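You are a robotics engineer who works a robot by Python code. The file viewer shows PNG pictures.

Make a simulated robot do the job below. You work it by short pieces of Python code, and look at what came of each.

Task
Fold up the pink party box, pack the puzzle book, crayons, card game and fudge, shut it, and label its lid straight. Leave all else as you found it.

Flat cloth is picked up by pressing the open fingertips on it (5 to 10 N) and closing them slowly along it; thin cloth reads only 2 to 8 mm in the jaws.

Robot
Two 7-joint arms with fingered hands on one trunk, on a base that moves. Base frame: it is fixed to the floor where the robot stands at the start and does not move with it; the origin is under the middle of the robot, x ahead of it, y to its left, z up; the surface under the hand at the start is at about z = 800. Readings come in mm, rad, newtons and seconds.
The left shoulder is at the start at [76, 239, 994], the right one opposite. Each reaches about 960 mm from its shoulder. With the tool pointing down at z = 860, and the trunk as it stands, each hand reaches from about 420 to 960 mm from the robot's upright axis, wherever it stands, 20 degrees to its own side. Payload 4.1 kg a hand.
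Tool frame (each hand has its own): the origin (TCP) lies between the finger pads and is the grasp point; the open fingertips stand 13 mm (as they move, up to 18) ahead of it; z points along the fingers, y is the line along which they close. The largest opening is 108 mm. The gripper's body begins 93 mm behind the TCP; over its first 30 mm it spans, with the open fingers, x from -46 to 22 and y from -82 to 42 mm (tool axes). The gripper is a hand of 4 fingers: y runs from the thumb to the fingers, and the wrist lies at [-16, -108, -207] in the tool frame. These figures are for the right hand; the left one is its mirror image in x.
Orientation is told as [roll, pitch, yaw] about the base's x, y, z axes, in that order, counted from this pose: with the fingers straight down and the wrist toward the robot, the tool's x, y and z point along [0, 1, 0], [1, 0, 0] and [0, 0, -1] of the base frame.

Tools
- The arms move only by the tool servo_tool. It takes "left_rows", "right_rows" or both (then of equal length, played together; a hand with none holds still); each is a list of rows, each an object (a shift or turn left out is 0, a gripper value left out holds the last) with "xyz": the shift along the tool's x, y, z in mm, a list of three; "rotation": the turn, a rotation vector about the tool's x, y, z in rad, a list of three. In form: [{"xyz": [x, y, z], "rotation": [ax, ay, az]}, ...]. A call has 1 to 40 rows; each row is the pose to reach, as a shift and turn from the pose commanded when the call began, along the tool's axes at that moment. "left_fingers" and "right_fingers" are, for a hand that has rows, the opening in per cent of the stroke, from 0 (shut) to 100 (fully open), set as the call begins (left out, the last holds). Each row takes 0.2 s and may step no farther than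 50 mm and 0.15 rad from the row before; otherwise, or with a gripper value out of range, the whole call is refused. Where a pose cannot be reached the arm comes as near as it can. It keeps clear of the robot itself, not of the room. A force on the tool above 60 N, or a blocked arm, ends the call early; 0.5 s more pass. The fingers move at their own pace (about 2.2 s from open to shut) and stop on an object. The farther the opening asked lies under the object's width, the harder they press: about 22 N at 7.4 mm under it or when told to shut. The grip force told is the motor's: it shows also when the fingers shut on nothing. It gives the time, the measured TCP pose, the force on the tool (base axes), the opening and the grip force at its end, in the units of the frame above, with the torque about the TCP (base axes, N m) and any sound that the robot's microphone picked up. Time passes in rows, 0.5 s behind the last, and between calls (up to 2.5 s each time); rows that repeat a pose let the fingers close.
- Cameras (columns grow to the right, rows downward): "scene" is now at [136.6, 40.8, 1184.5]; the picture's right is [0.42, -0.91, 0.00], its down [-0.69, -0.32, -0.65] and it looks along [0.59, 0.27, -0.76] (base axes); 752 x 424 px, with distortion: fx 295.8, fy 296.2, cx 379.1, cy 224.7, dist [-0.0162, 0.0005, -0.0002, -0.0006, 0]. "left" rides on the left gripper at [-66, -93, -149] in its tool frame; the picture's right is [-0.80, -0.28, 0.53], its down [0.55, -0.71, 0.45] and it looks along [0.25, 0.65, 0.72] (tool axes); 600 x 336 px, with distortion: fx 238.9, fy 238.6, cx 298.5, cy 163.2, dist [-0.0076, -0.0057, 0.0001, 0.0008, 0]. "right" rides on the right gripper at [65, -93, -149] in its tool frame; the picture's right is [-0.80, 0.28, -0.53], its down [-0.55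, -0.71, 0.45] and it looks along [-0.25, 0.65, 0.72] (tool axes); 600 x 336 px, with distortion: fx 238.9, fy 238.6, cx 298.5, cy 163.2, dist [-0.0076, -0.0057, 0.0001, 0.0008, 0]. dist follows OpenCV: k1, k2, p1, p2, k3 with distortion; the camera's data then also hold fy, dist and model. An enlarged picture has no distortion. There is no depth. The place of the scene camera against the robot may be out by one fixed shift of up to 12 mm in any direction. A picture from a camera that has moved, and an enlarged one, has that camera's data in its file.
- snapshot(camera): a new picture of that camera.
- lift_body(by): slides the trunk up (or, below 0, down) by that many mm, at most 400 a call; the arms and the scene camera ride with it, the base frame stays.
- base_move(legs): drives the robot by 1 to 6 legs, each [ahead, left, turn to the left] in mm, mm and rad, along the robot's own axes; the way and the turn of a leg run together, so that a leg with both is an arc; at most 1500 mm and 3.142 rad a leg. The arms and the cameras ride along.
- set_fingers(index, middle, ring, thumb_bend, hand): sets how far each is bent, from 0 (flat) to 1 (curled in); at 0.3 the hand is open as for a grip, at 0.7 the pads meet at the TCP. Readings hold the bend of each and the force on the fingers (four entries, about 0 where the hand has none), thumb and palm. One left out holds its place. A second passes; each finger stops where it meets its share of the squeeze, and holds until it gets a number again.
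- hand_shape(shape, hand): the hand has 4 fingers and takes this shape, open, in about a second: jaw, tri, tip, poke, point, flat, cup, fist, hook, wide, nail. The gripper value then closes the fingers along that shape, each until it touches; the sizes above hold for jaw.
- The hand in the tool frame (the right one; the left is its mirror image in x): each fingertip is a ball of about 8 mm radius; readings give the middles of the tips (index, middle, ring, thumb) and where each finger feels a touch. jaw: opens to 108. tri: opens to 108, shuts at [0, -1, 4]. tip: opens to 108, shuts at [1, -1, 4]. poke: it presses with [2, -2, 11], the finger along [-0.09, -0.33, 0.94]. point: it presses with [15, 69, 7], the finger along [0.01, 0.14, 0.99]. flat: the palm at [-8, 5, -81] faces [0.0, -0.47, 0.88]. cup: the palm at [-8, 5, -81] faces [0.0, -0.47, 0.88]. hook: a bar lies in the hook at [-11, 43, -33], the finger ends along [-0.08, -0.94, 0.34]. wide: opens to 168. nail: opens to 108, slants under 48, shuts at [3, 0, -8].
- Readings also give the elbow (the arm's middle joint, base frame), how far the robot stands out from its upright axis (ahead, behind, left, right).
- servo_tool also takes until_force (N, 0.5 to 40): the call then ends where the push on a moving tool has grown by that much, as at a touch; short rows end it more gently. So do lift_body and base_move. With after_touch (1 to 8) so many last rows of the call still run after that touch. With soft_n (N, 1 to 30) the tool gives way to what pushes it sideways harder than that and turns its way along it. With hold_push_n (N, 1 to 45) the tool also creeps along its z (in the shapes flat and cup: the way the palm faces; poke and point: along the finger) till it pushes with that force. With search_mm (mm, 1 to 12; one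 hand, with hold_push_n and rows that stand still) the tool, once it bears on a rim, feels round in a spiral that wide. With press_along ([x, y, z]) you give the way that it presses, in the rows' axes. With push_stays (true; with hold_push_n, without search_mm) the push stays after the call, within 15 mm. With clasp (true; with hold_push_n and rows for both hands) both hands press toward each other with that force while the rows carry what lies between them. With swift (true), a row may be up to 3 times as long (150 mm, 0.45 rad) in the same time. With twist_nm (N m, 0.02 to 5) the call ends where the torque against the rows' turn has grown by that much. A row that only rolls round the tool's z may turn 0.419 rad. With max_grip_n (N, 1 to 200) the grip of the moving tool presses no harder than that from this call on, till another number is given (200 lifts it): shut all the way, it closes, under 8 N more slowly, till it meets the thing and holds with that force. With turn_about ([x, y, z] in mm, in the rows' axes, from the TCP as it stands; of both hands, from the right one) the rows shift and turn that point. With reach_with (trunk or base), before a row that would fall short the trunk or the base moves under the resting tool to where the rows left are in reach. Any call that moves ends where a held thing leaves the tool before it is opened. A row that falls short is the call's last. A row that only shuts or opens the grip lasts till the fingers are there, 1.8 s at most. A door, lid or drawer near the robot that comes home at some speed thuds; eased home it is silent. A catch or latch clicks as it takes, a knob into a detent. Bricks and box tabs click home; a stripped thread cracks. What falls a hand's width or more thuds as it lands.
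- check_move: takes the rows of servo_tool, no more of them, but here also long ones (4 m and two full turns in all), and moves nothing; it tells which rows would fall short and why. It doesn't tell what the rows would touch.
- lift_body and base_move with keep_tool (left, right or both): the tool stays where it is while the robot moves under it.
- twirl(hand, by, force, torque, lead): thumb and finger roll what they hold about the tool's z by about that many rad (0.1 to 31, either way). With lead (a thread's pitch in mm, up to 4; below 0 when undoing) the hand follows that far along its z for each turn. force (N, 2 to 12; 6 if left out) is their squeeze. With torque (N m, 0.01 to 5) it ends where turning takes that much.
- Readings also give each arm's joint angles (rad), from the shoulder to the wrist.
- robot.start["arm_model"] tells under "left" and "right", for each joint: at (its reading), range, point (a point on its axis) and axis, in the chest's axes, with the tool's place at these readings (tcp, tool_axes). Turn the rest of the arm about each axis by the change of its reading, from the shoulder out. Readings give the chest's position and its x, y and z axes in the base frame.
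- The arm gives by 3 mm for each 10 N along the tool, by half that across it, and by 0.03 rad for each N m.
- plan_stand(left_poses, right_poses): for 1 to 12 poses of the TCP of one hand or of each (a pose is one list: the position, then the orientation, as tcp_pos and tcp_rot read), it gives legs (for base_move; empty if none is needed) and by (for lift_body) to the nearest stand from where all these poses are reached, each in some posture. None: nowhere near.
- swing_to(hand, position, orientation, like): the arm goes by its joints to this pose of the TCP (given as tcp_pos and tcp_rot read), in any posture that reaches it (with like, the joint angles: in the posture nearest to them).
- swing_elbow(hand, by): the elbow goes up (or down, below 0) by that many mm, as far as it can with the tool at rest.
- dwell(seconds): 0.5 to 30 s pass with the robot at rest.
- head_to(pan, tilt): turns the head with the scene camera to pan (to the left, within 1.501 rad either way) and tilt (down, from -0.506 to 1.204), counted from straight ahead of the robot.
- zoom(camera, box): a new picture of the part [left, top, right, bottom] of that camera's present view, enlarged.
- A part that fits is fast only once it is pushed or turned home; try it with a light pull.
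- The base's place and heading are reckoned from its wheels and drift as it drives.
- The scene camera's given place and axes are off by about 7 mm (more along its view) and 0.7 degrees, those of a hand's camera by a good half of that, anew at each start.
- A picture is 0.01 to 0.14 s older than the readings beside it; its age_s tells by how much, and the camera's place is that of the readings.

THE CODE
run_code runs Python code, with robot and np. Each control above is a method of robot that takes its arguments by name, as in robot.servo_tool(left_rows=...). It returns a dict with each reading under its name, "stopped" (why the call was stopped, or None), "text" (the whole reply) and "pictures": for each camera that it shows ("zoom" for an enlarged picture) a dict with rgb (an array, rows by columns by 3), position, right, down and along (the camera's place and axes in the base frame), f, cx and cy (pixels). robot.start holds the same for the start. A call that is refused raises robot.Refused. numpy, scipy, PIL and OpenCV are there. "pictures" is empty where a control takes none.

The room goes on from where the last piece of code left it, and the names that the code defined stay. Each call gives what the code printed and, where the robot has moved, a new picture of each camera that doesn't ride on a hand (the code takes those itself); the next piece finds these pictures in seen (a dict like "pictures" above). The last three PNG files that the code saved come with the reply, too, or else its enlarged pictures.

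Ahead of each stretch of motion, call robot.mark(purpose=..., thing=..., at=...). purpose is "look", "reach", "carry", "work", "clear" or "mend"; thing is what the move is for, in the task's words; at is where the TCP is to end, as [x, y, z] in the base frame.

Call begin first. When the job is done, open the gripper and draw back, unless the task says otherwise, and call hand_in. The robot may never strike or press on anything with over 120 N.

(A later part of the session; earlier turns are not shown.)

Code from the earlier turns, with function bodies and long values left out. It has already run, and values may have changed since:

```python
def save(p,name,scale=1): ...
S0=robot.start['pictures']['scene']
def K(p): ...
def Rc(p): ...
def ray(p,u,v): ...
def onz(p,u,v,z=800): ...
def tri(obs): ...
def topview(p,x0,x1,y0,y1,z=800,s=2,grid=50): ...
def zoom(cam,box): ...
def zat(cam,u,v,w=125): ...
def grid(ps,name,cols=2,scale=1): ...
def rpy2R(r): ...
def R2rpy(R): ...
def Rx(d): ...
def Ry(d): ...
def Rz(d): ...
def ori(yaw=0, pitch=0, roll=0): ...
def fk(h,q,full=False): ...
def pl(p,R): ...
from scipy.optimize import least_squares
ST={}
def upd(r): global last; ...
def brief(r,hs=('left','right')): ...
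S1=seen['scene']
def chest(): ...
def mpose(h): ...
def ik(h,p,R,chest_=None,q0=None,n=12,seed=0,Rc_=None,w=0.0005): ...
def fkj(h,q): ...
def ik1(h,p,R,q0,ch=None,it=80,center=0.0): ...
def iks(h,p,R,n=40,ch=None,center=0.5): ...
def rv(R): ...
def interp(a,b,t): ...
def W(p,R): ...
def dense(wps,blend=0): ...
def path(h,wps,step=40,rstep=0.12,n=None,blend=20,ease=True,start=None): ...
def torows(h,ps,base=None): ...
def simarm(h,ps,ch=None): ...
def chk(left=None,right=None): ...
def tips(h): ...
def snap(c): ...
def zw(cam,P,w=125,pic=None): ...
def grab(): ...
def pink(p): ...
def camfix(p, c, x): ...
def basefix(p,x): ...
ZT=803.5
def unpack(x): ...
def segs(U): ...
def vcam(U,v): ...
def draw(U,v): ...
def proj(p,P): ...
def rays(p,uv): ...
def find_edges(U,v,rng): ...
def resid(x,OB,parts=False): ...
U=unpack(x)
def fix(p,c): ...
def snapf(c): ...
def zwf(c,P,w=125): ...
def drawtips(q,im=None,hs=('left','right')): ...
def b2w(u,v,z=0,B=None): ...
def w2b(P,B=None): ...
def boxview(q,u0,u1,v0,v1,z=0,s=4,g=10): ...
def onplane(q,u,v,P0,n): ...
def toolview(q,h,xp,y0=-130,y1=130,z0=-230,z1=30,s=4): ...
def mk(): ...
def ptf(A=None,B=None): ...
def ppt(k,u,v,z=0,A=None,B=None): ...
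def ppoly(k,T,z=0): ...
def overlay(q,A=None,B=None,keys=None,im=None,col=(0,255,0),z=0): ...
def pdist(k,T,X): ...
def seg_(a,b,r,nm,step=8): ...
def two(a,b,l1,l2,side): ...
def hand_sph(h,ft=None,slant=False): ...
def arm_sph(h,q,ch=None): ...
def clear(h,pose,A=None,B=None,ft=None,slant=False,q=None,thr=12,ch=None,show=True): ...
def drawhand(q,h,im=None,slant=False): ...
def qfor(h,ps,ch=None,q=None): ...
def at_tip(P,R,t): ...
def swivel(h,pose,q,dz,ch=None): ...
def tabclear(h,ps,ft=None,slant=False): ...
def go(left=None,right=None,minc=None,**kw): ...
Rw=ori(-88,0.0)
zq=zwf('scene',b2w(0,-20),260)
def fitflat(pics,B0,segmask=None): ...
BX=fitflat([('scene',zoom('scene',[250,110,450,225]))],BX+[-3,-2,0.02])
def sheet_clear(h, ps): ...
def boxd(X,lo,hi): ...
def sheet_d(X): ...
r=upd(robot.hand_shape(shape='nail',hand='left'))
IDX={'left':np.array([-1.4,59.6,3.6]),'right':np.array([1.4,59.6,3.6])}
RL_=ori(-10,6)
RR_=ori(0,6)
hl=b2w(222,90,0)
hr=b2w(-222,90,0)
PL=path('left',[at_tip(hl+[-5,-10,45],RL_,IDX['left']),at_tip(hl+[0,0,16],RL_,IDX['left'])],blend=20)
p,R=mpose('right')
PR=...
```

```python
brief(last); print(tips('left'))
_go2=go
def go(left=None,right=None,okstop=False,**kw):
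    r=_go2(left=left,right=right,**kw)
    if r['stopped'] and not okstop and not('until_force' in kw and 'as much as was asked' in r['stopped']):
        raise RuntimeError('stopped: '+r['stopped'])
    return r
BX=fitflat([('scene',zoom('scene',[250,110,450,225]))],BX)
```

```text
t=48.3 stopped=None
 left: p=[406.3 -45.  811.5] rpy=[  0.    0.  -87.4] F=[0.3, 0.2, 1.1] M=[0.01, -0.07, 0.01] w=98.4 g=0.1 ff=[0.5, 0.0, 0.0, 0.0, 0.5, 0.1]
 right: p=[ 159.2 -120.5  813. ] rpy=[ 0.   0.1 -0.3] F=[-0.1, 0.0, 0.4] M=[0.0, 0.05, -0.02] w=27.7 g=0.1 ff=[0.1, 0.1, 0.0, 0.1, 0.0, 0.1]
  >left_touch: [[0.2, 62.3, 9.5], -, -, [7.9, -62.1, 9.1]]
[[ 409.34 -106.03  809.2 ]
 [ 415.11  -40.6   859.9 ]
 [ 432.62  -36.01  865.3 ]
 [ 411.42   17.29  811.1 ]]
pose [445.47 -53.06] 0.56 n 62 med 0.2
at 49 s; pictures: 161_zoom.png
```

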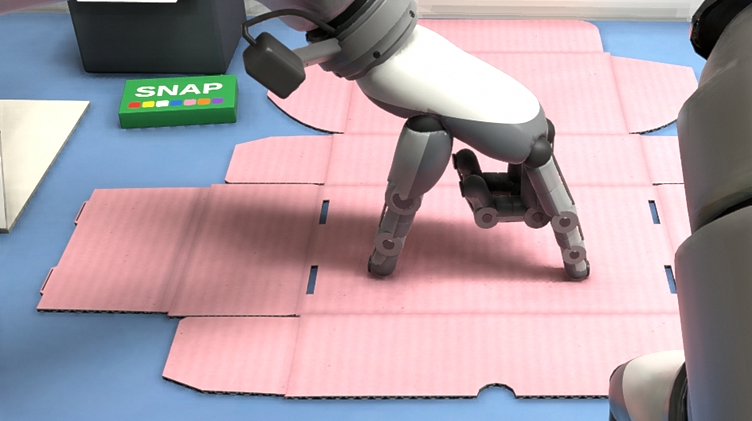

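```python
robot.mark(purpose='reach',thing='far edges of the party box side walls',at=[475,168,815])
hl=b2w(222,90,0); hr=b2w(-222,90,0)
p,R=mpose('left')
PL=path('left',[(p+[3,5,35],R),at_tip(hl+[-8,-15,45],RL_,IDX['left']),at_tip(hl+[0,0,14],RL_,IDX['left'])],blend=20)
p,R=mpose('right')
PR=path('right',[(p+[5,-5,45],R),([300,-215,878],ori(0,3)),at_tip(hr+[-8,0,45],RR_,IDX['right']),at_tip(hr+[0,0,14],RR_,IDX['right'])],blend=25,n=len(PL))
c=min(sheet_clear('left',PL),sheet_clear('right',PR)); print(c); assert c>20
r=go(PL,PR,rf=100); print(tips('left'),tips('right'))
grid([drawtips(zwf('scene',hl,125)),drawtips(zwf('scene',hr,125)),overlay(snapf('left'),z=1.5),overlay(snapf('right'),z=1.5)],'g.png')
```

```text
36.33452236432446
t=53.3 stopped=None
 left: p=[473.2 184.8 826.8] rpy=[-0.1  6.1 -9.8] F=[-0.2, 0.3, -0.8] M=[-0.01, -0.01, 0.01] w=103.5 g=0.0 ff=[0.1, 0.0, 0.0, 0.0, 0.0, 0.0]
 right: p=[ 478.4 -275.7  827.8] rpy=[-0.1  6.   0. ] F=[-0.5, -0.7, 0.5] M=[0.02, -0.03, -0.02] w=102.2 g=0.0 ff=[0.0, 0.1, 0.0, 0.0, 0.0, 0.0]
[[532.59 174.33 817.1 ]
 [475.96 193.05 877.43]
 [476.32 211.88 886.45]
 [414.63 202.01 831.49]] [[ 538.86 -275.6   818.51]
 [ 480.68 -286.05  879.05]
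 [ 476.57 -302.74  887.75]
 [ 417.28 -282.5   832.74]]
at 53 s; pictures: scene, g.png
```

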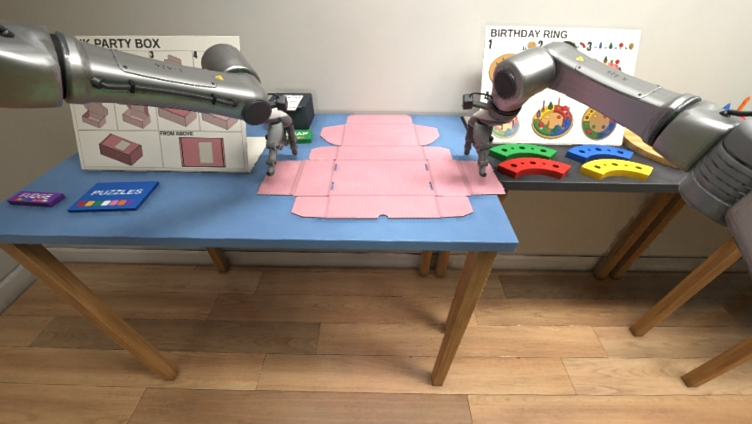

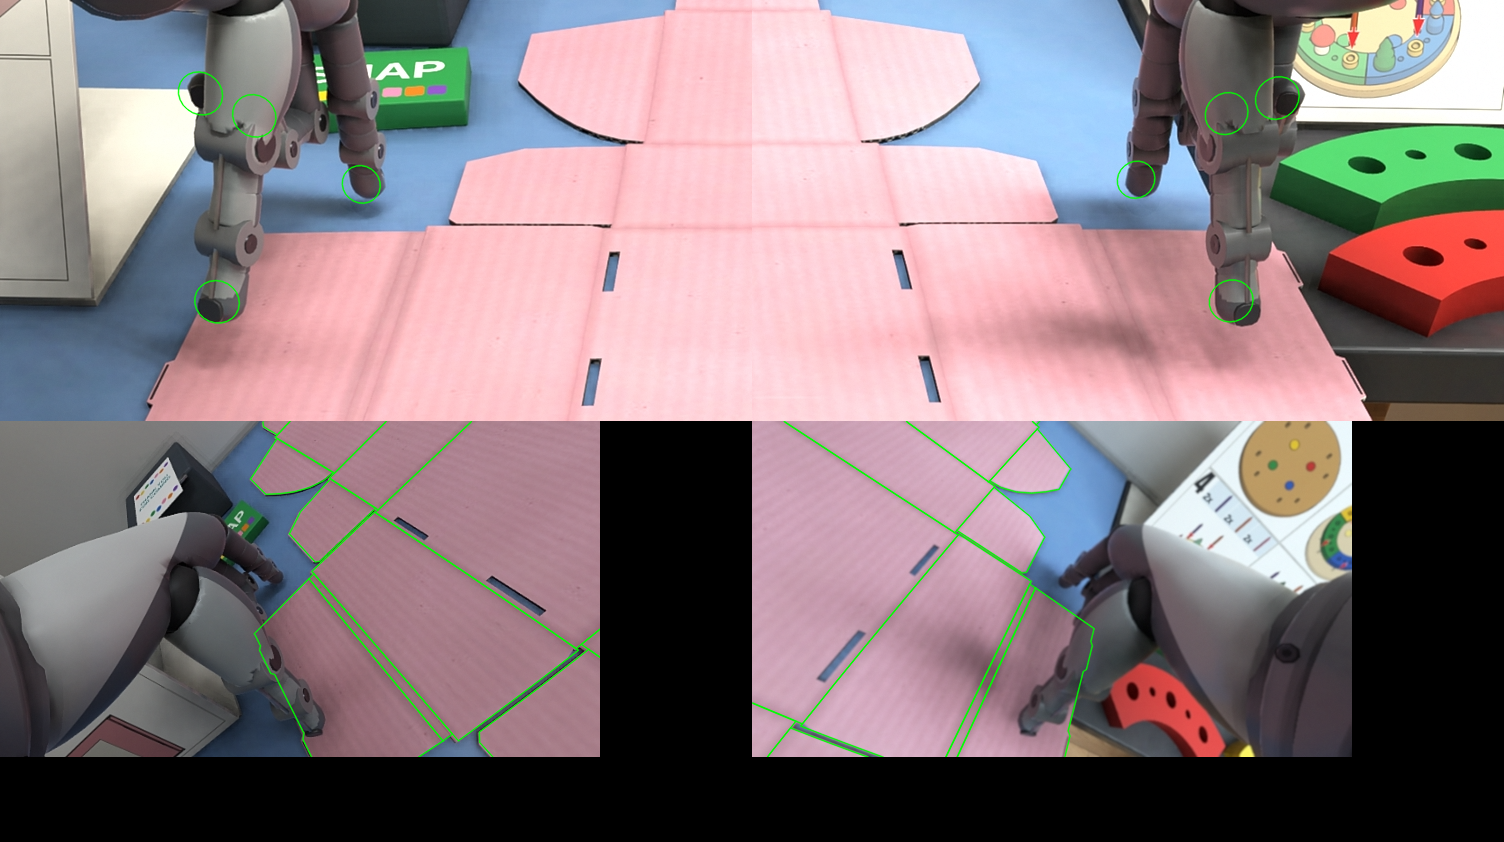

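```python
BT=np.array([284,-53,np.radians(-0.9)])
IL=np.array(ST['left_fingertips'][0]); IR=np.array(ST['right_fingertips'][0])
a_l=at_tip(b2w(224,86,8),RL_,IL); a_r=at_tip(b2w(-222,86,8),RR_,IR)
r=go(path('left',[a_l],n=2),path('right',[a_r],n=2),minc=0)
robot.mark(purpose='carry',thing='slide the party box to the table edge',at=[303,180,818])
pl_,Rl_=mpose('left'); pr_,Rr_=mpose('right')
dl=b2w(224,78,0,BT)-tips('left')[0]; dr=b2w(-222,78,0,BT)-tips('right')[0]; dl[2]=dr[2]=0; print(dl,dr)
s=np.r_[0,0,0,np.cumsum([3,4,5,7,10,13,15,15,15,15,15,15,15,12,8,4,1])]; s=s/s[-1]
r=go([(pl_+dl*k,Rl_) for k in s],[(pr_+dr*k,Rr_) for k in s],hold_push_n=2)
print(tips('left')[0],tips('right')[0])
zq=zwf('scene',b2w(0,40,0,BT),340); save(overlay(zq,B=BT,z=1.5),'t.png',2)
```

```text
t=53.9 stopped=None
 left: p=[470.9 179.9 822.5] rpy=[ 0.   6.1 -9.8] F=[0.2, 0.8, -0.5] M=[-0.04, -0.02, 0.0] w=103.5 g=0.0 ff=[0.1, 0.0, 0.0, 0.0, 0.0, 0.0]
 right: p=[ 473.1 -274.   821.6] rpy=[-0.2  5.9  0.1] F=[-0.5, 0.7, -0.9] M=[0.0, 0.04, -0.02] w=102.2 g=0.0 ff=[0.0, 0.0, 0.1, 0.0, 0.2, 0.0]
[-164.79    0.31    0.  ] [-175.07   -2.41    0.  ]
t=58.4 stopped=None
 left: p=[305.6 181.  815.5] rpy=[-0.1  6.  -9.9] F=[0.5, -0.5, 1.4] M=[-0.03, -0.05, -0.01] w=101.2 g=0.0 ff=[1.5, 0.0, 0.0, 0.0, 0.0, 0.0]
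 right: p=[ 297.3 -275.9  816.8] rpy=[0.  5.6 0.1] F=[1.6, -0.2, 4.4] M=[-0.05, -0.28, -0.02] w=100.8 g=0.1 ff=[4.2, 0.0, 0.0, 0.1, 0.0, 0.0]
  >left_touch: [[-0.9, 59.7, 8.7], -, -, -]
  >right_touch: [[2.0, 59.5, 9.6], -, -, -]
[365.   170.47 805.92] [ 352.08 -275.49  805.64]
at 60 s; pictures: scene, t.png
```

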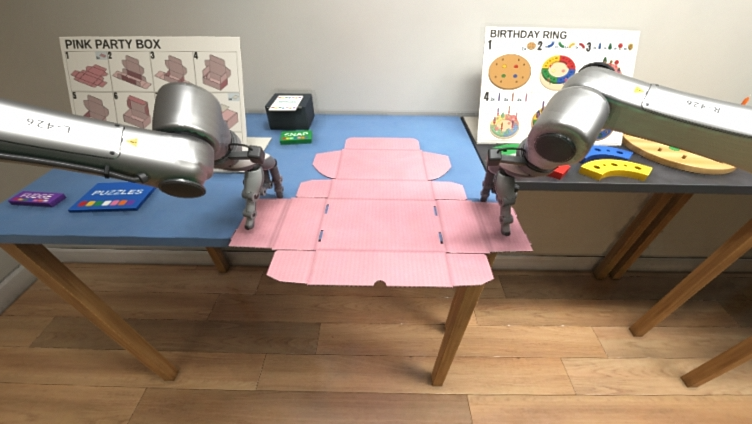

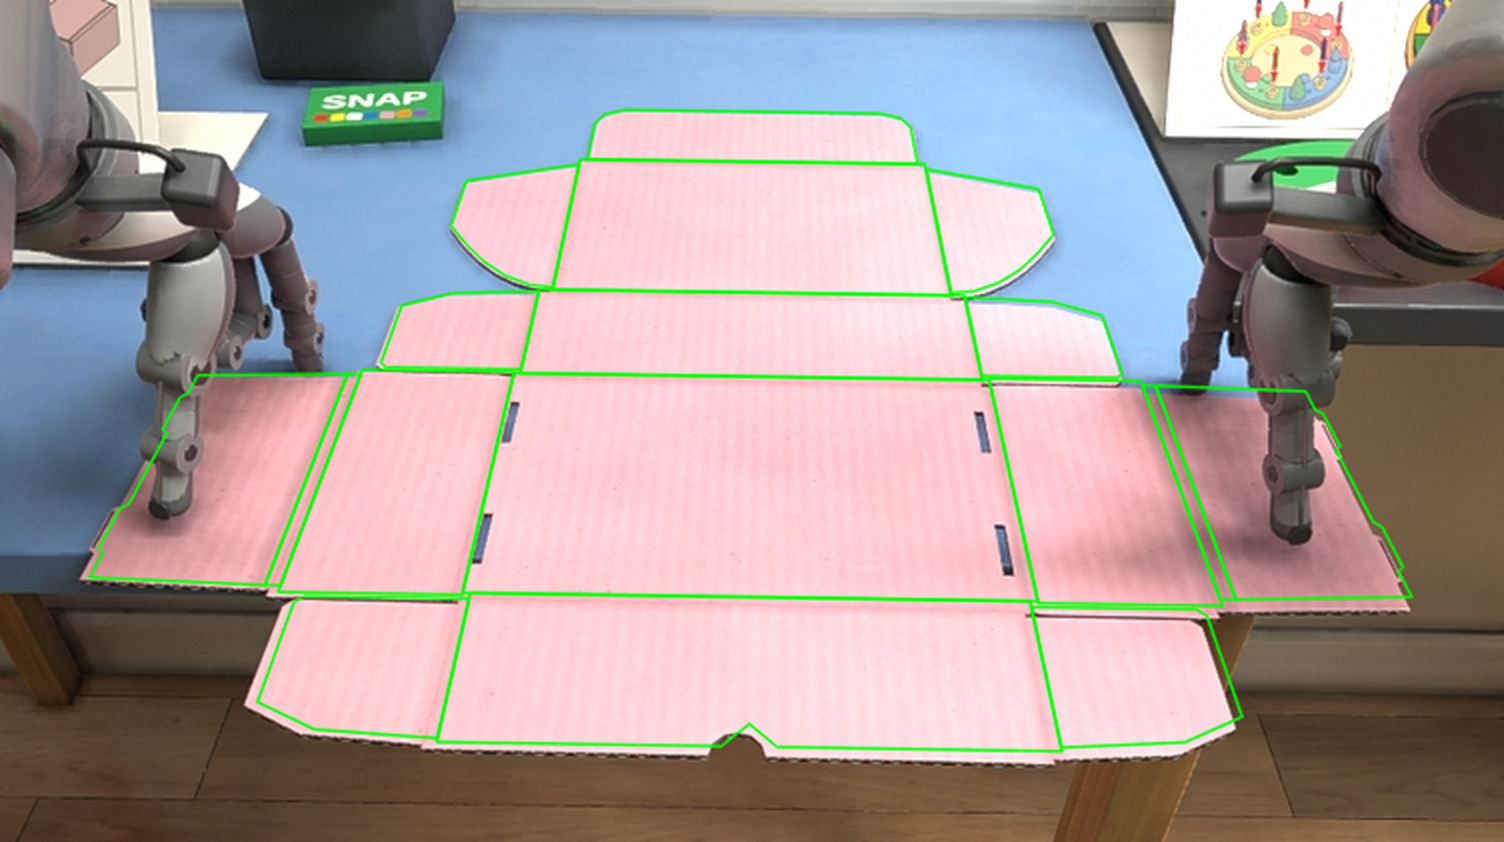

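```python
BX=fitflat([('scene',zoom('scene',[225,130,540,300]))],BT+[-3,1,-0.005])
for c in('left','right'): fitflat([(c,snap(c))],BX)
print(ST['left_fingertips'],ST['right_fingertips'],ST['left_joint angles'],ST['left_elbow'],ST['right_joint angles'],ST['right_elbow'])
# left pin on the back wall
pinB=W(b2w(40,120,11),ori(-90))
p,R=mpose('left')
PL=path('left',[(p+[4,0,30],R),(pinB[0]+[0,15,32],ori(-85)),(pinB[0]+[0,0,8],pinB[1])],blend=20); o=qfor('left',PL)[-1]; print(o,sheet_clear('left',PL),tabclear('left',PL))
for a in(60,68): clear('left',pinB,A={'base':a},q=o[0],thr=25)
# right thumb under the front edge
Rt=ori(0,-15); FTs=np.array([[0.5,27.6,-8.8],[-10.4,-3.1,-51.2],[-27.1,-8.1,-59.4],[-1.0,-29.2,-7.6]])
FTc=FTs.copy(); FTc[0]=[3.8,-15.6,-49]
for a in(-3,0,20,40,60):
    pp=at_tip(ppt('front',-60,-146,-10.5,A={'base':a}),Rt,FTs[3]); o=qfor('right',path('right',[pp]))[-1]; print(a,pp[0],o[0],round(o[3],2)); clear('right',pp,A={'base':max(a,0)},ft=FTs,slant=True,q=o[0])
```

```text
pose [274.84 -50.33] -0.99 n 60 med 0.17
pose [275.28 -50.92] -0.93 n 33 med 0.11
pose [274.84 -50.77] -0.77 n 16 med 0.06
[[-0.2, 61.0, 3.2], [8.5, -4.1, -50.5], [27.1, -7.9, -59.2], [7.0, -60.8, 1.8]] [[0.3, 55.6, 5.8], [-10.4, -3.1, -51.2], [-27.1, -8.1, -59.4], [-6.8, -61.3, 1.5]] [1.84, 1.281, -1.96, 2.169, 1.134, -0.833, 1.3] [5.8, 454.0, 1156.4] [1.34, 1.208, -1.136, 1.831, -1.902, 1.279, -2.178] [20.1, -569.3, 1043.7]
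(array([ 1.61,  0.72, -1.4 ,  1.29,  2.2 , -1.04, -0.81]), 3.1511044965868076e-05, array([ 135.63,  295.47, 1067.32]), 0.6343458512282449) 124.45950603701122 10.499999999999954
    [(2.5, 'table', 'index_tip'), (3.7, 'table', 'thumb_tip'), (18.7, 'table', 'index')]
    [(2.5, 'table', 'index_tip'), (3.7, 'table', 'thumb_tip'), (15.6, 'efL', 'cam'), (17.5, 'oL', 'cam'), (18.7, 'table', 'index'), (18.8, 'efL', 'fore'), (19.7, 'front', 'cam'), (20.6, 'base', 'cam')]
-3 [ 158.85 -106.82  780.08] [ 1.41  0.73 -1.24  2.4  -2.46  1.86 -1.34] 0.09
    [(-9.4, 'front', 'index_tip'), (-6.9, 'base', 'index'), (-6.9, 'front', 'index'), (-6.5, 'base', 'index_tip'), (3.5, 'front', 'middle'), (4.2, 'front', 'middle_tip'), (7.0, 'front', 'thumb'), (7.7, 'front', 'ring'), (8.0, 'front', 'thumb_tip')]
0 [ 158.   -106.8   791.72] [ 1.44  0.74 -1.23  2.4  -2.42  1.86 -1.34] 0.08
    [(-4.4, 'front', 'index_tip'), (-2.7, 'front', 'thumb_tip'), (3.2, 'base', 'index_tip'), (4.7, 'base', 'index'), (4.7, 'front', 'index'), (7.3, 'front', 'thumb')]
20 [ 167.84 -106.97  868.52] [ 1.59  0.82 -1.13  2.35 -2.21  1.82 -1.4 ] 0.13
    [(0.5, 'front', 'thumb_tip'), (11.5, 'front', 'thumb')]
40 [ 203.34 -107.59  937.32] [ 1.69  0.9  -1.07  2.2  -2.09  1.73 -1.56] 0.25
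    [(0.5, 'front', 'thumb_tip')]
60 [ 260.24 -108.57  989.83] [ 1.74  0.92 -1.06  1.98 -2.05  1.63 -1.76] 0.35
    [(0.5, 'front', 'thumb_tip')]
at 63 s; pictures: 175_zoom.png
```

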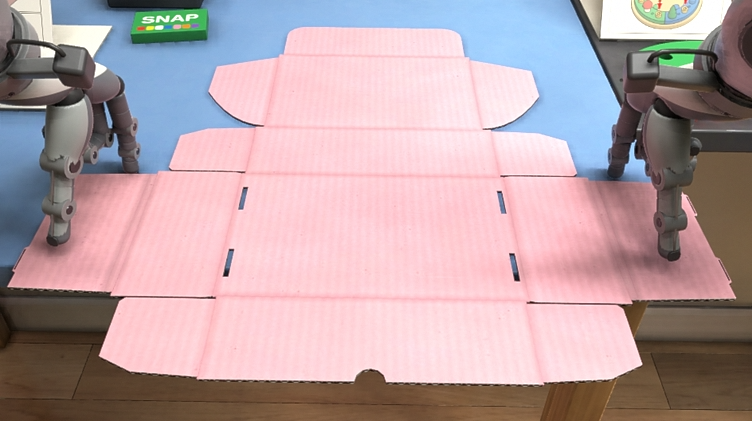

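```python
zq=zwf('scene',b2w(0,40),340); save(drawtips(zq,overlay(zq,z=1.5)),'t.png',2)
ql=snapf('left'); qr=snapf('right')
grid([drawtips(ql,overlay(ql,z=1.5)),drawtips(qr,overlay(qr,z=1.5))]+[drawtips(k,overlay(k,z=1.5)) for k in(zwf('left',tips('left')[0],120),zwf('right',tips('right')[0],120))],'g.png',scale=1.25)
print(zq['position'],ql['position'],qr['position'])
```

```text
[-165.42  -41.08 1197.84] [214.64 126.55 971.34] [ 217.44 -207.83  978.77]
at 70 s; pictures: t.png, g.png
```

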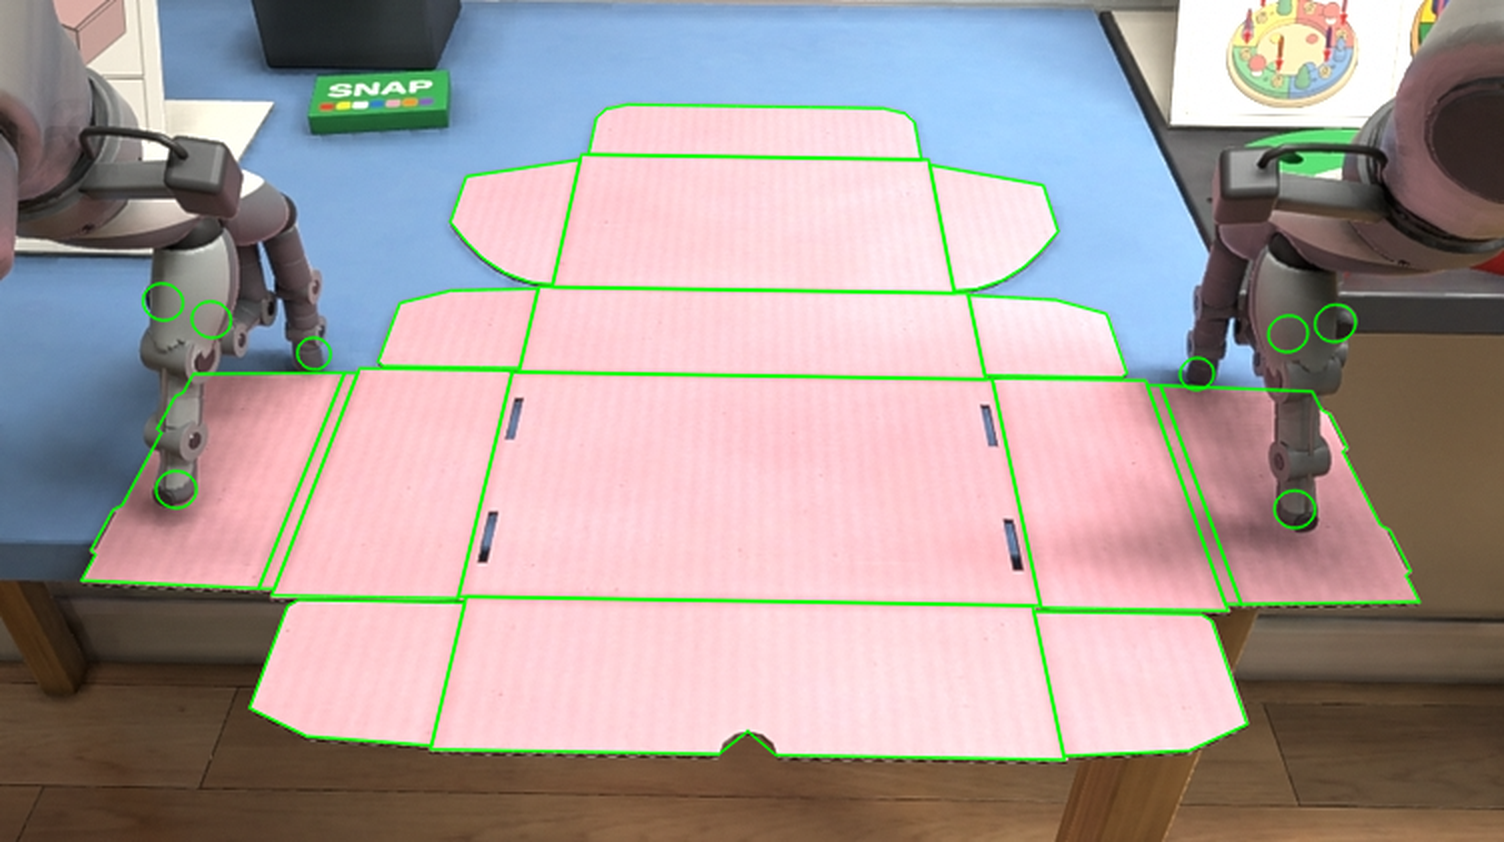

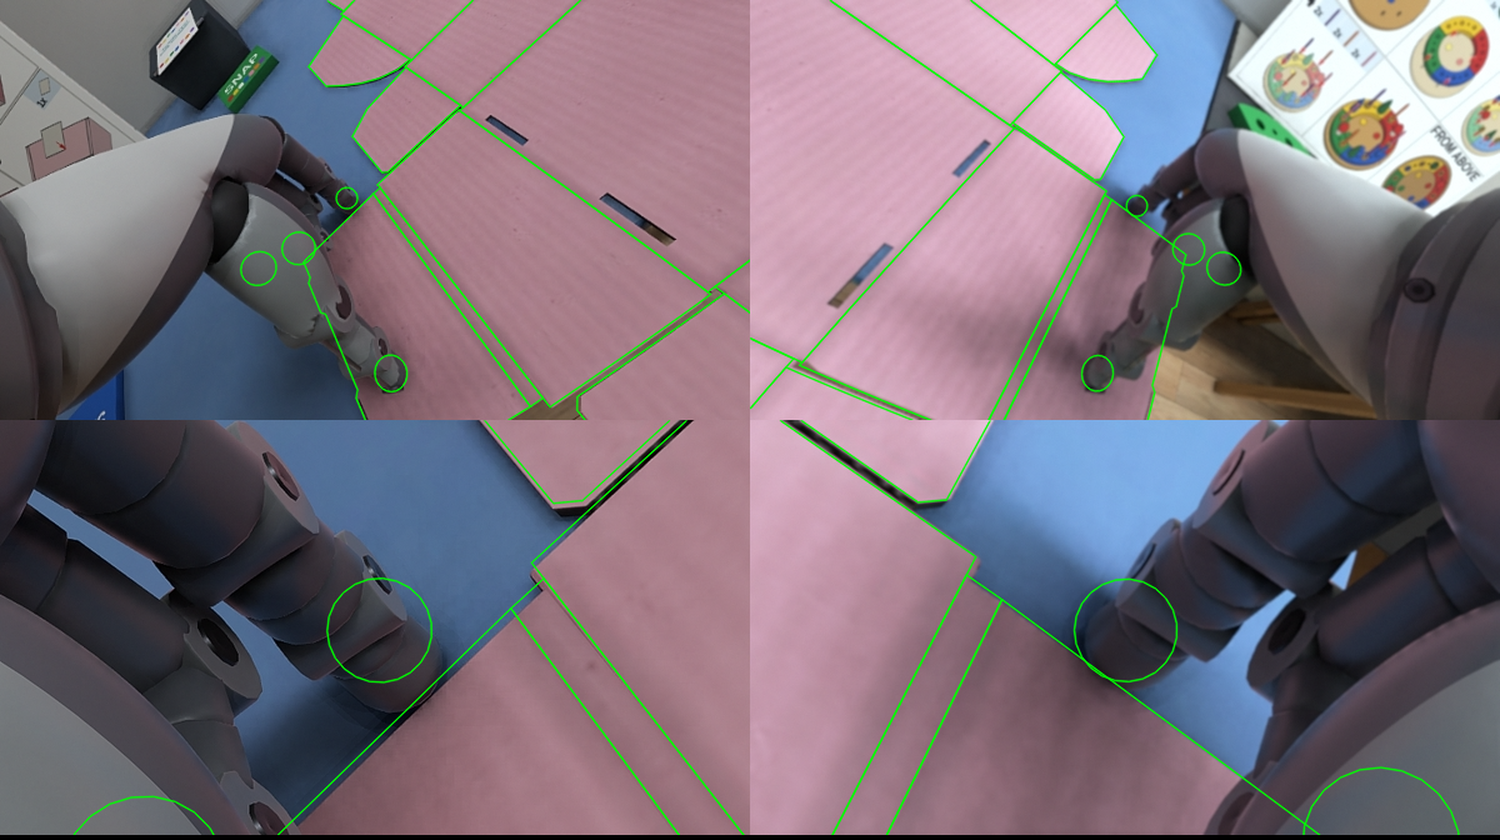

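```python
r=robot.snapshot(camera='left'); print([k for k in r]); print(r['text'])
r=robot.check_move(left_rows=[{'xyz':[0,0,0]}],right_rows=[{'xyz':[0,0,0]}]); print(r['text']); print([k for k in r])
BX=fitflat([('scene',zoom('scene',[225,130,540,300]))],BX)
```

```text
['stopped', 'text', 'taken', 'pictures']
taken
every row is in reach
left fingertips at the last pose, as now bent (base frame): [[357.0, 173.0, 804.0], [308.0, 190.0, 866.0], [308.0, 209.0, 874.0], [247.0, 199.0, 819.0]]
right fingertips at the last pose, as now bent (base frame): [[350.0, -275.0, 804.0], [299.0, -286.0, 865.0], [296.0, -303.0, 875.0], [236.0, -283.0, 819.0]]
['stopped', 'text', 'every row is in reach', 'left fingertips at the last pose, as now bent (base frame)', 'right fingertips at the last pose, as now bent (base frame)', 'pictures']
pose [274.12 -50.26] -1.11 n 59 med 0.14
at 73 s; pictures: scene, 188_zoom.png
```

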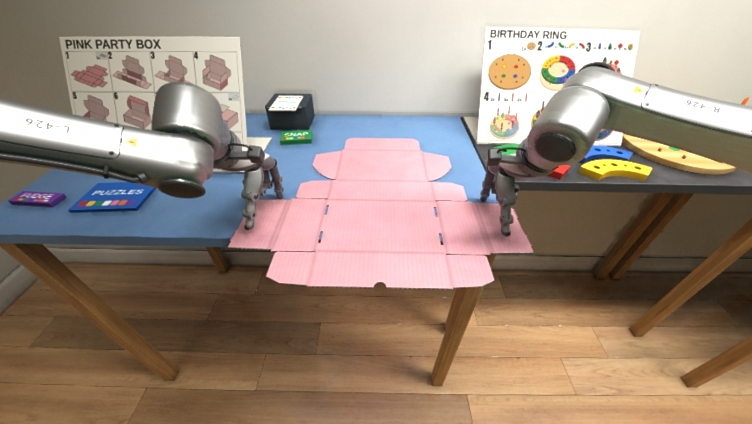

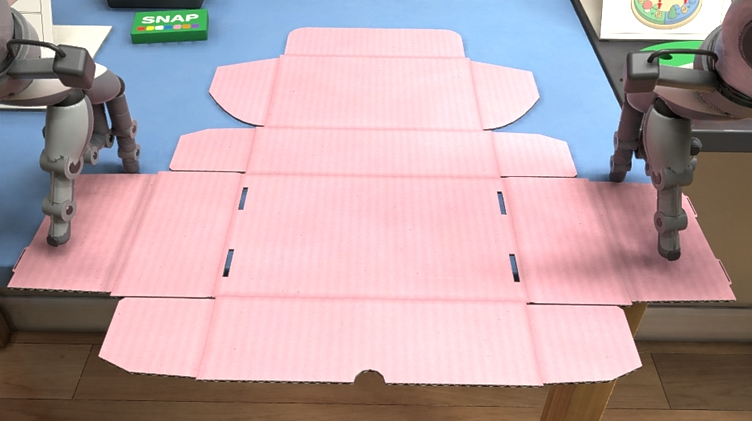

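```python
pinB=W(b2w(42,120,11),ori(-90))
p,R=mpose('left')
PL=path('left',[(p+[8,0,30],R),(pinB[0]+[0,15,34],ori(-85)),(pinB[0]+[0,0,8],pinB[1])],blend=20)
Rt=ori(0,-11); THs=FTs[3]
pre=at_tip(ppt('front',-60,-172,14),Rt,THs)
p,R=mpose('right')
PR=path('right',[(p+[8,0,32],R),(pre[0]+[20,-20,25],Rt),pre],blend=20,n=len(PL))
print(qfor('right',PR)[-1])
robot.mark(purpose='reach',thing='back wall (left hand) and front edge (right hand) of the party box',at=list(map(float,pre[0])))
r=go(PL,PR,rf=38)
r=upd(robot.set_fingers(index=0.93,hand='right'))
r=go(left=path('left',[(pinB[0]+[0,0,-8],pinB[1])],step=4,ease=False,blend=0),until_force=3)
p,R=mpose('left')
robot.mark(purpose='work',thing='hold the back wall of the party box down',at=list(map(float,p)))
r=go(left=[(p,R)]*3,hold_push_n=9,push_stays=True); print(tips('left'),r['left_elbow']); print(r['right_fingertips'],tips('right')[3])
BX=fitflat([('scene',zoom('scene',[225,130,540,300]))],BX)
```

```text
(array([ 1.52,  0.74, -1.2 ,  2.42, -2.25,  1.87, -1.29]), 1.963486903591854e-06, array([ 129.03, -419.42, 1041.34]), 0.06588930925375625)
t=78.0 stopped=None
 left: p=[395.   -9.2 820.8] rpy=[ -0.1   0.  -90.1] F=[-0.2, -0.5, 0.2] M=[0.0, -0.05, -0.02] w=103.2 g=0.0 ff=[0.0, 0.1, 0.0, 0.0, 0.1, 0.0]
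 right: p=[ 132.3 -106.3  812.5] rpy=[  0.2 -10.4  -0.2] F=[-1.4, -0.4, 1.4] M=[0.02, -0.02, -0.02] w=41.1 g=0.0 ff=[0.0, 0.0, 0.0, 0.0, 0.1, 0.1]
t=80.5 stopped=stopped in row 4 (left hand): the force on the tool changed by as much as was asked; the commanded pose now lies on the row's line, as far along as the tool got
 left: p=[395.4  -9.9 813. ] rpy=[ -0.1   0.  -90.1] F=[-0.3, 0.8, 0.0] M=[0.0, -0.01, 0.0] w=105.4 g=0.0 ff=[0.4, 0.1, 0.0, 0.0, 0.4, 0.0]
  >left_touch: [[0.3, 62.4, 10.3], -, -, [7.7, -61.1, 9.3]]
t=81.6 stopped=None
 left: p=[395.5 -10.3 811.8] rpy=[  0.2  -0.2 -90.1] F=[-0.4, 1.1, 9.4] M=[0.05, -0.03, -0.04] w=104.0 g=0.1 ff=[4.2, 0.0, 0.1, 0.0, 4.6, 0.0]
  >left_mean force: [0.42, 0.03, 6.07]
  >left_touch: [[-0.5, 62.4, 8.5], -, -, [7.3, -63.9, 7.8]]
  >right_mean force: [-0.07, 0.08, 0.07]
[[395.87 -72.31 809.29]
 [403.86  -6.07 862.31]
 [422.44  -2.28 871.06]
 [403.44  52.18 810.64]] [133.3, 304.4, 1059.7]
[[4.8, -14.9, -48.8], [-10.4, -4.1, -50.1], [-27.1, -8.1, -59.4], [-0.3, -28.8, -8.5]] [ 101.13 -107.    815.62]
pose [273.89 -50.12] -1.1 n 44 med 0.12
at 82 s; pictures: scene, 194_zoom.png
```

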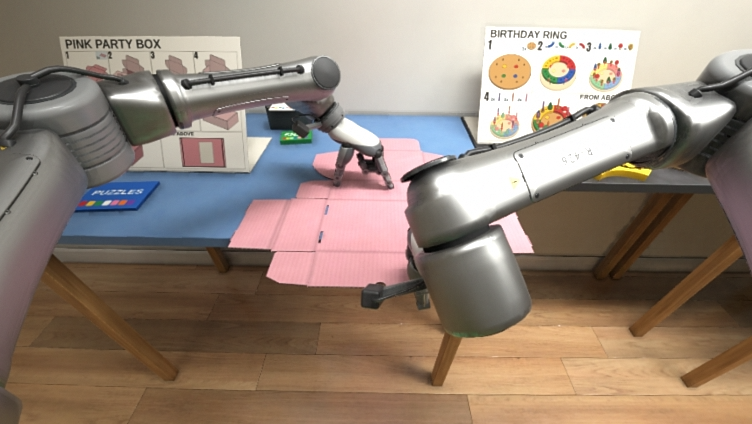

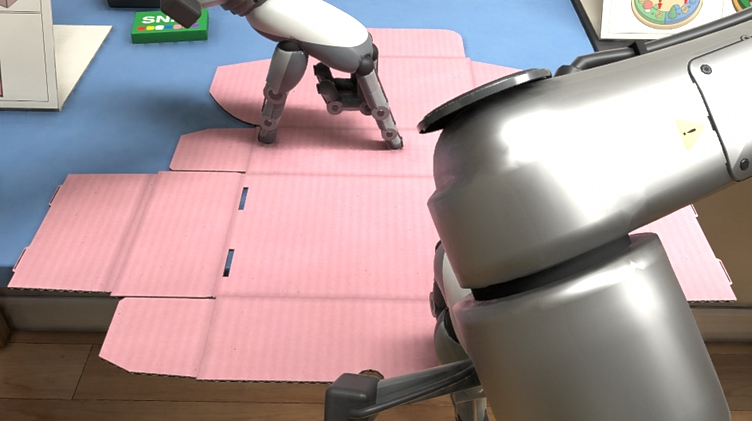

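```python
THs=np.array(ST['right_fingertips'][3])
def arcb(a,v=-143.5,off=-11.5): return at_tip(ppt('front',-60,v,off,A={'base':a}),Rt,THs)
robot.mark(purpose='work',thing='bend the back crease of the party box',at=list(map(float,arcb(25)[0])))
P1=path('right',[at_tip(ppt('front',-60,-168,-20),Rt,THs),at_tip(ppt('front',-60,-144,-22),Rt,THs),arcb(-1)],step=14,blend=6,ease=False)
PR=P1+[arcb(a) for a in(1,4,8,12,16,20,23,25,25,25)]
r=go(right=PR); brief(r,['left']); print(r.get('right_touch'),r['right_fingertips'][3])
def show(A=None,P=None,w=340,hands=True,name='t.png',keys=None):
    zq=zwf('scene',b2w(0,20,40) if P is None else P,w); save(overlay(zq,A,z=1.5,keys=keys),name,2)
    if hands:
        ql=snapf('left'); qr=snapf('right'); grid([overlay(ql,A,z=1.5,keys=keys),overlay(qr,A,z=1.5,keys=keys)],'g.png',scale=1.25)
show({'base':25})
```

```text
t=85.0 stopped=None
 right: p=[ 175.  -106.9  880.7] rpy=[  0.1 -10.9  -0.2] F=[0.2, 1.2, -0.3] M=[0.01, -0.06, 0.01] w=28.3 g=0.7 ff=[0.0, 0.0, 0.0, 0.1, 1.5, 0.0]
  >left_mean force: [0.49, 2.27, 9.67]
  >left_touch: [[0.3, 63.6, 7.3], -, -, [5.5, -65.9, 9.1]]
  >right_mean force: [-0.51, 0.6, -1.66]
  >right_touch: [-, -, -, [-0.8, -26.1, -14.8]]
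t=85.0 stopped=None
 left: p=[395.6 -10.6 812.9] rpy=[  0.2   0.2 -90.1] F=[0.7, 2.0, 8.1] M=[0.07, -0.05, 0.05] w=102.5 g=0.0 ff=[4.2, 0.0, 0.0, 0.0, 5.0, 0.1]
  >left_mean force: [0.49, 2.27, 9.67]
  >left_touch: [[0.3, 63.6, 7.3], -, -, [5.5, -65.9, 9.1]]
  >right_mean force: [-0.51, 0.6, -1.66]
  >right_touch: [-, -, -, [-0.8, -26.1, -14.8]]
[None, None, None, [-0.8, -26.1, -14.8]] [-1.0, -29.9, -7.9]
at 85 s; pictures: scene, t.png, g.png
```

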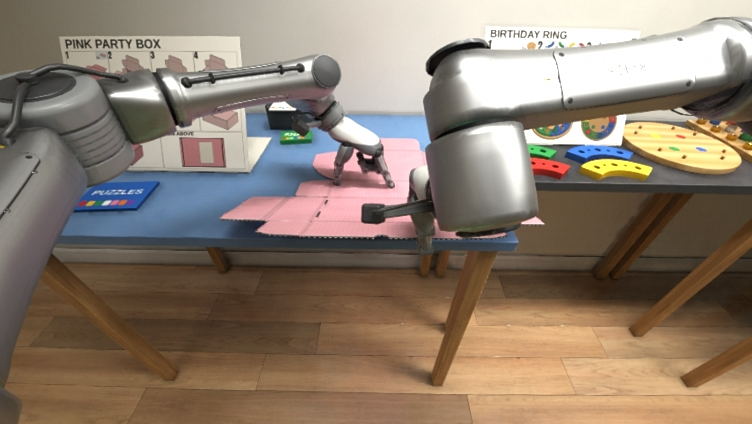

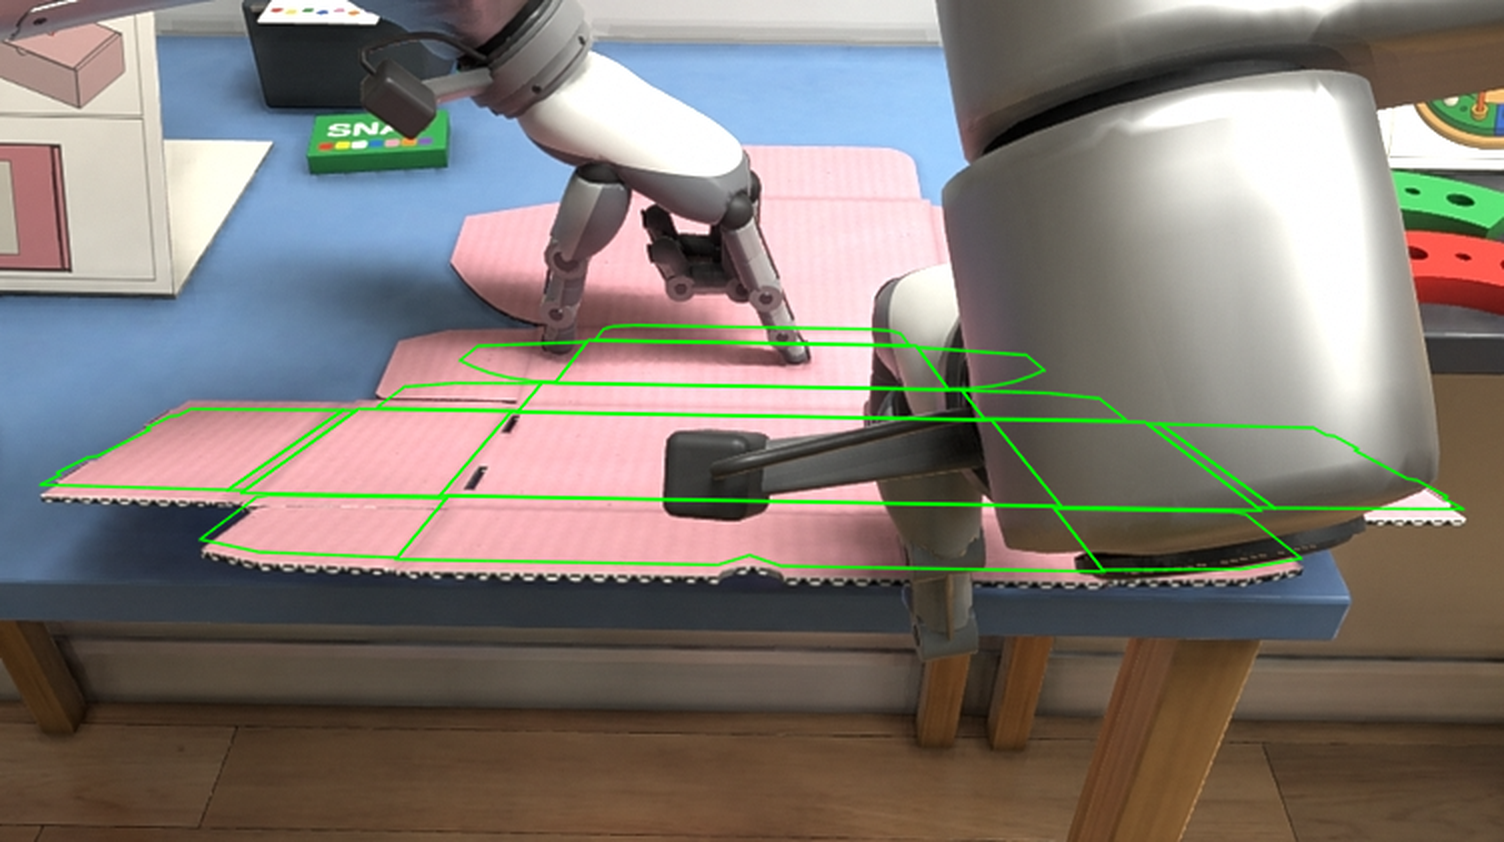

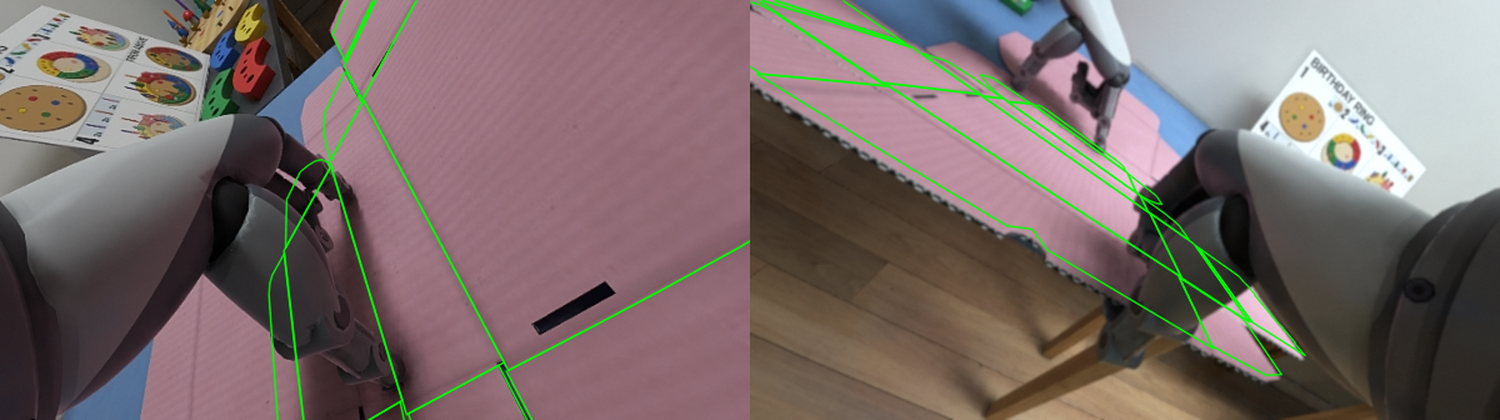

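```python
p,R=mpose('left')
r=go(left=[(p,R)]*3,hold_push_n=17,push_stays=True)
robot.mark(purpose='work',thing='bend the back crease of the party box',at=list(map(float,arcb(58)[0])))
r=go(right=[arcb(a) for a in(27,31,36,41,46,51,55,58,58,58,58)]); brief(r,['left']); print(r.get('right_touch'),r['right_fingertips'][3])
show({'base':58,'back':58})
```

```text
t=86.1 stopped=None
 left: p=[395.5 -10.3 811.4] rpy=[  0.2   0.3 -89.9] F=[-1.1, 1.5, 15.5] M=[0.31, -0.04, 0.13] w=103.2 g=0.0 ff=[5.5, 0.1, 0.0, 0.1, 9.8, 0.0]
  >left_mean force: [-0.06, 1.29, 13.69]
  >left_touch: [[0.3, 62.4, 7.7], -, -, [4.7, -67.3, 8.8]]
  >right_mean force: [-0.05, 0.0, -2.12]
  >right_touch: [-, -, -, [-1.3, -25.3, -14.1]]
t=88.3 stopped=None
 right: p=[ 252.9 -110.5  981.1] rpy=[  0.1 -10.9  -0.1] F=[-0.5, -0.8, -0.8] M=[-0.01, -0.04, -0.02] w=28.6 g=0.7 ff=[0.0, 0.0, 0.0, 0.0, 1.2, 0.1]
  >left_mean force: [-0.79, 1.13, 16.9]
  >left_touch: [[-0.3, 63.1, 7.9], -, -, [4.9, -66.4, 7.7]]
  >right_mean force: [-0.42, -0.11, -1.25]
  >right_touch: [-, -, -, [-1.0, -23.2, -11.2]]
t=88.3 stopped=None
 left: p=[396.  -11.  811.3] rpy=[  0.3   0.3 -90. ] F=[-0.8, 0.4, 15.6] M=[0.26, -0.03, 0.09] w=102.1 g=0.1 ff=[6.4, 0.0, 0.1, 0.1, 10.0, 0.0]
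  >left_mean force: [-0.79, 1.13, 16.9]
  >left_touch: [[-0.3, 63.1, 7.9], -, -, [4.9, -66.4, 7.7]]
  >right_mean force: [-0.42, -0.11, -1.25]
  >right_touch: [-, -, -, [-1.0, -23.2, -11.2]]
[None, None, None, [-1.0, -23.2, -11.2]] [-1.0, -29.9, -7.9]
at 88 s; pictures: scene, t.png, g.png
```

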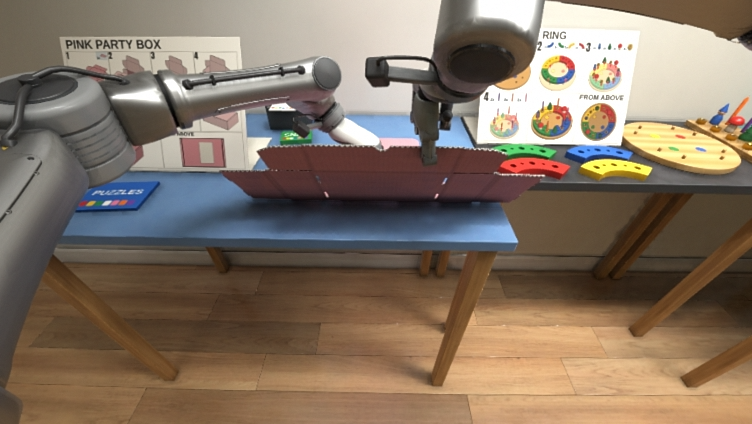

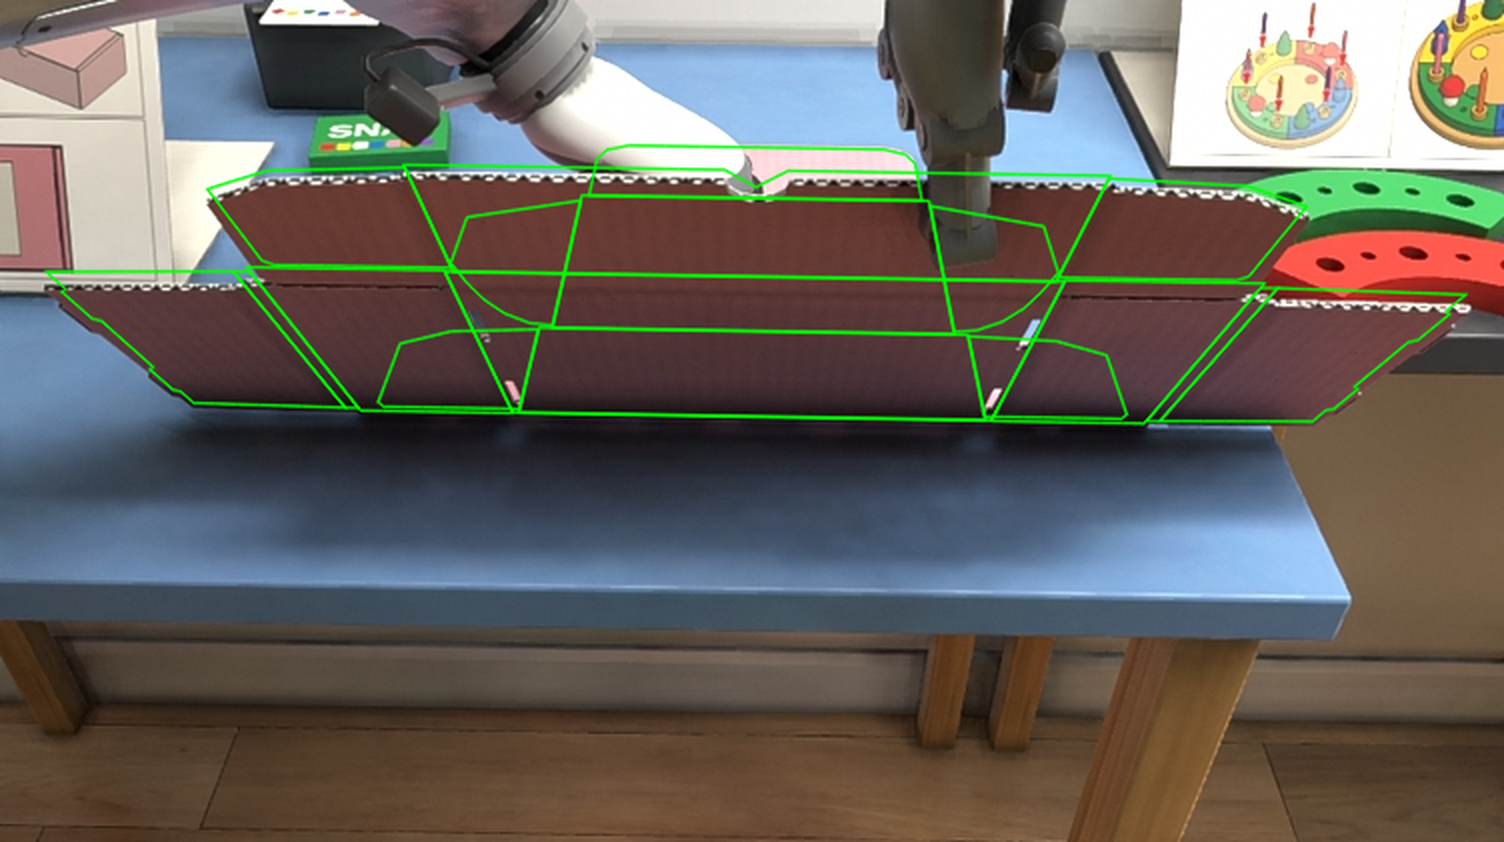

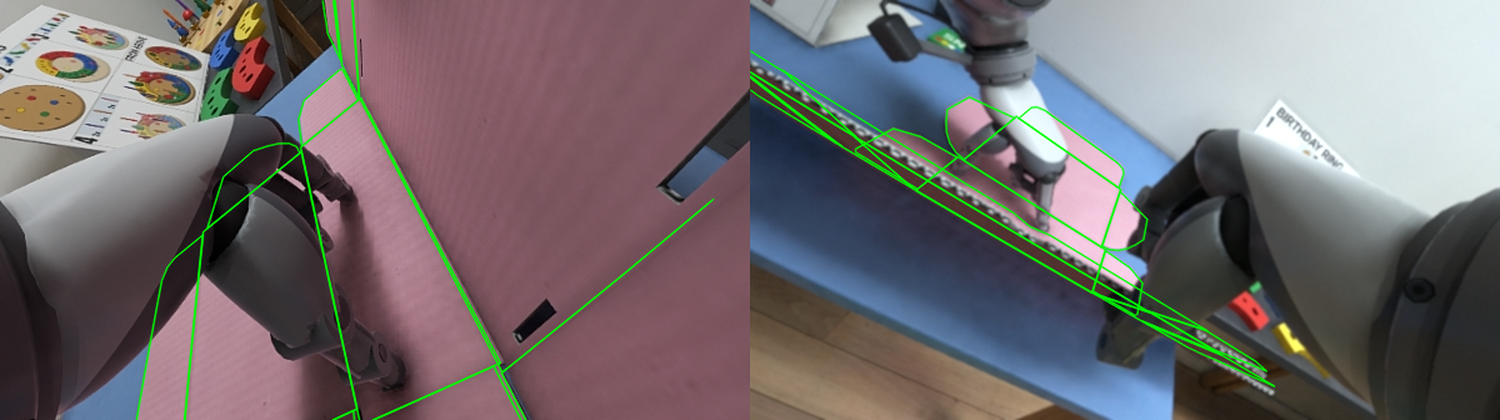

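```python
robot.mark(purpose='work',thing='let the base of the party box down again',at=list(map(float,arcb(30)[0])))
r=go(right=[arcb(a) for a in(56,52,47,42,37,33,30,30)]); print(r.get('right_touch'))
show({'base':40,'back':40})
```

```text
t=90.1 stopped=None
 right: p=[ 182.6 -105.4  898.7] rpy=[ -0.1 -11.    0.2] F=[-0.4, 0.3, 0.4] M=[0.02, 0.0, 0.04] w=28.1 g=0.5 ff=[0.0, 0.0, 0.0, 0.0, 0.2, 0.0]
  >left_touch: [[-0.1, 63.0, 7.7], -, -, [5.1, -65.8, 7.9]]
  >right_touch: [-, -, -, [-1.3, -23.7, -15.2]]
[None, None, None, [-1.3, -23.7, -15.2]]
at 90 s; pictures: scene, t.png, g.png
```

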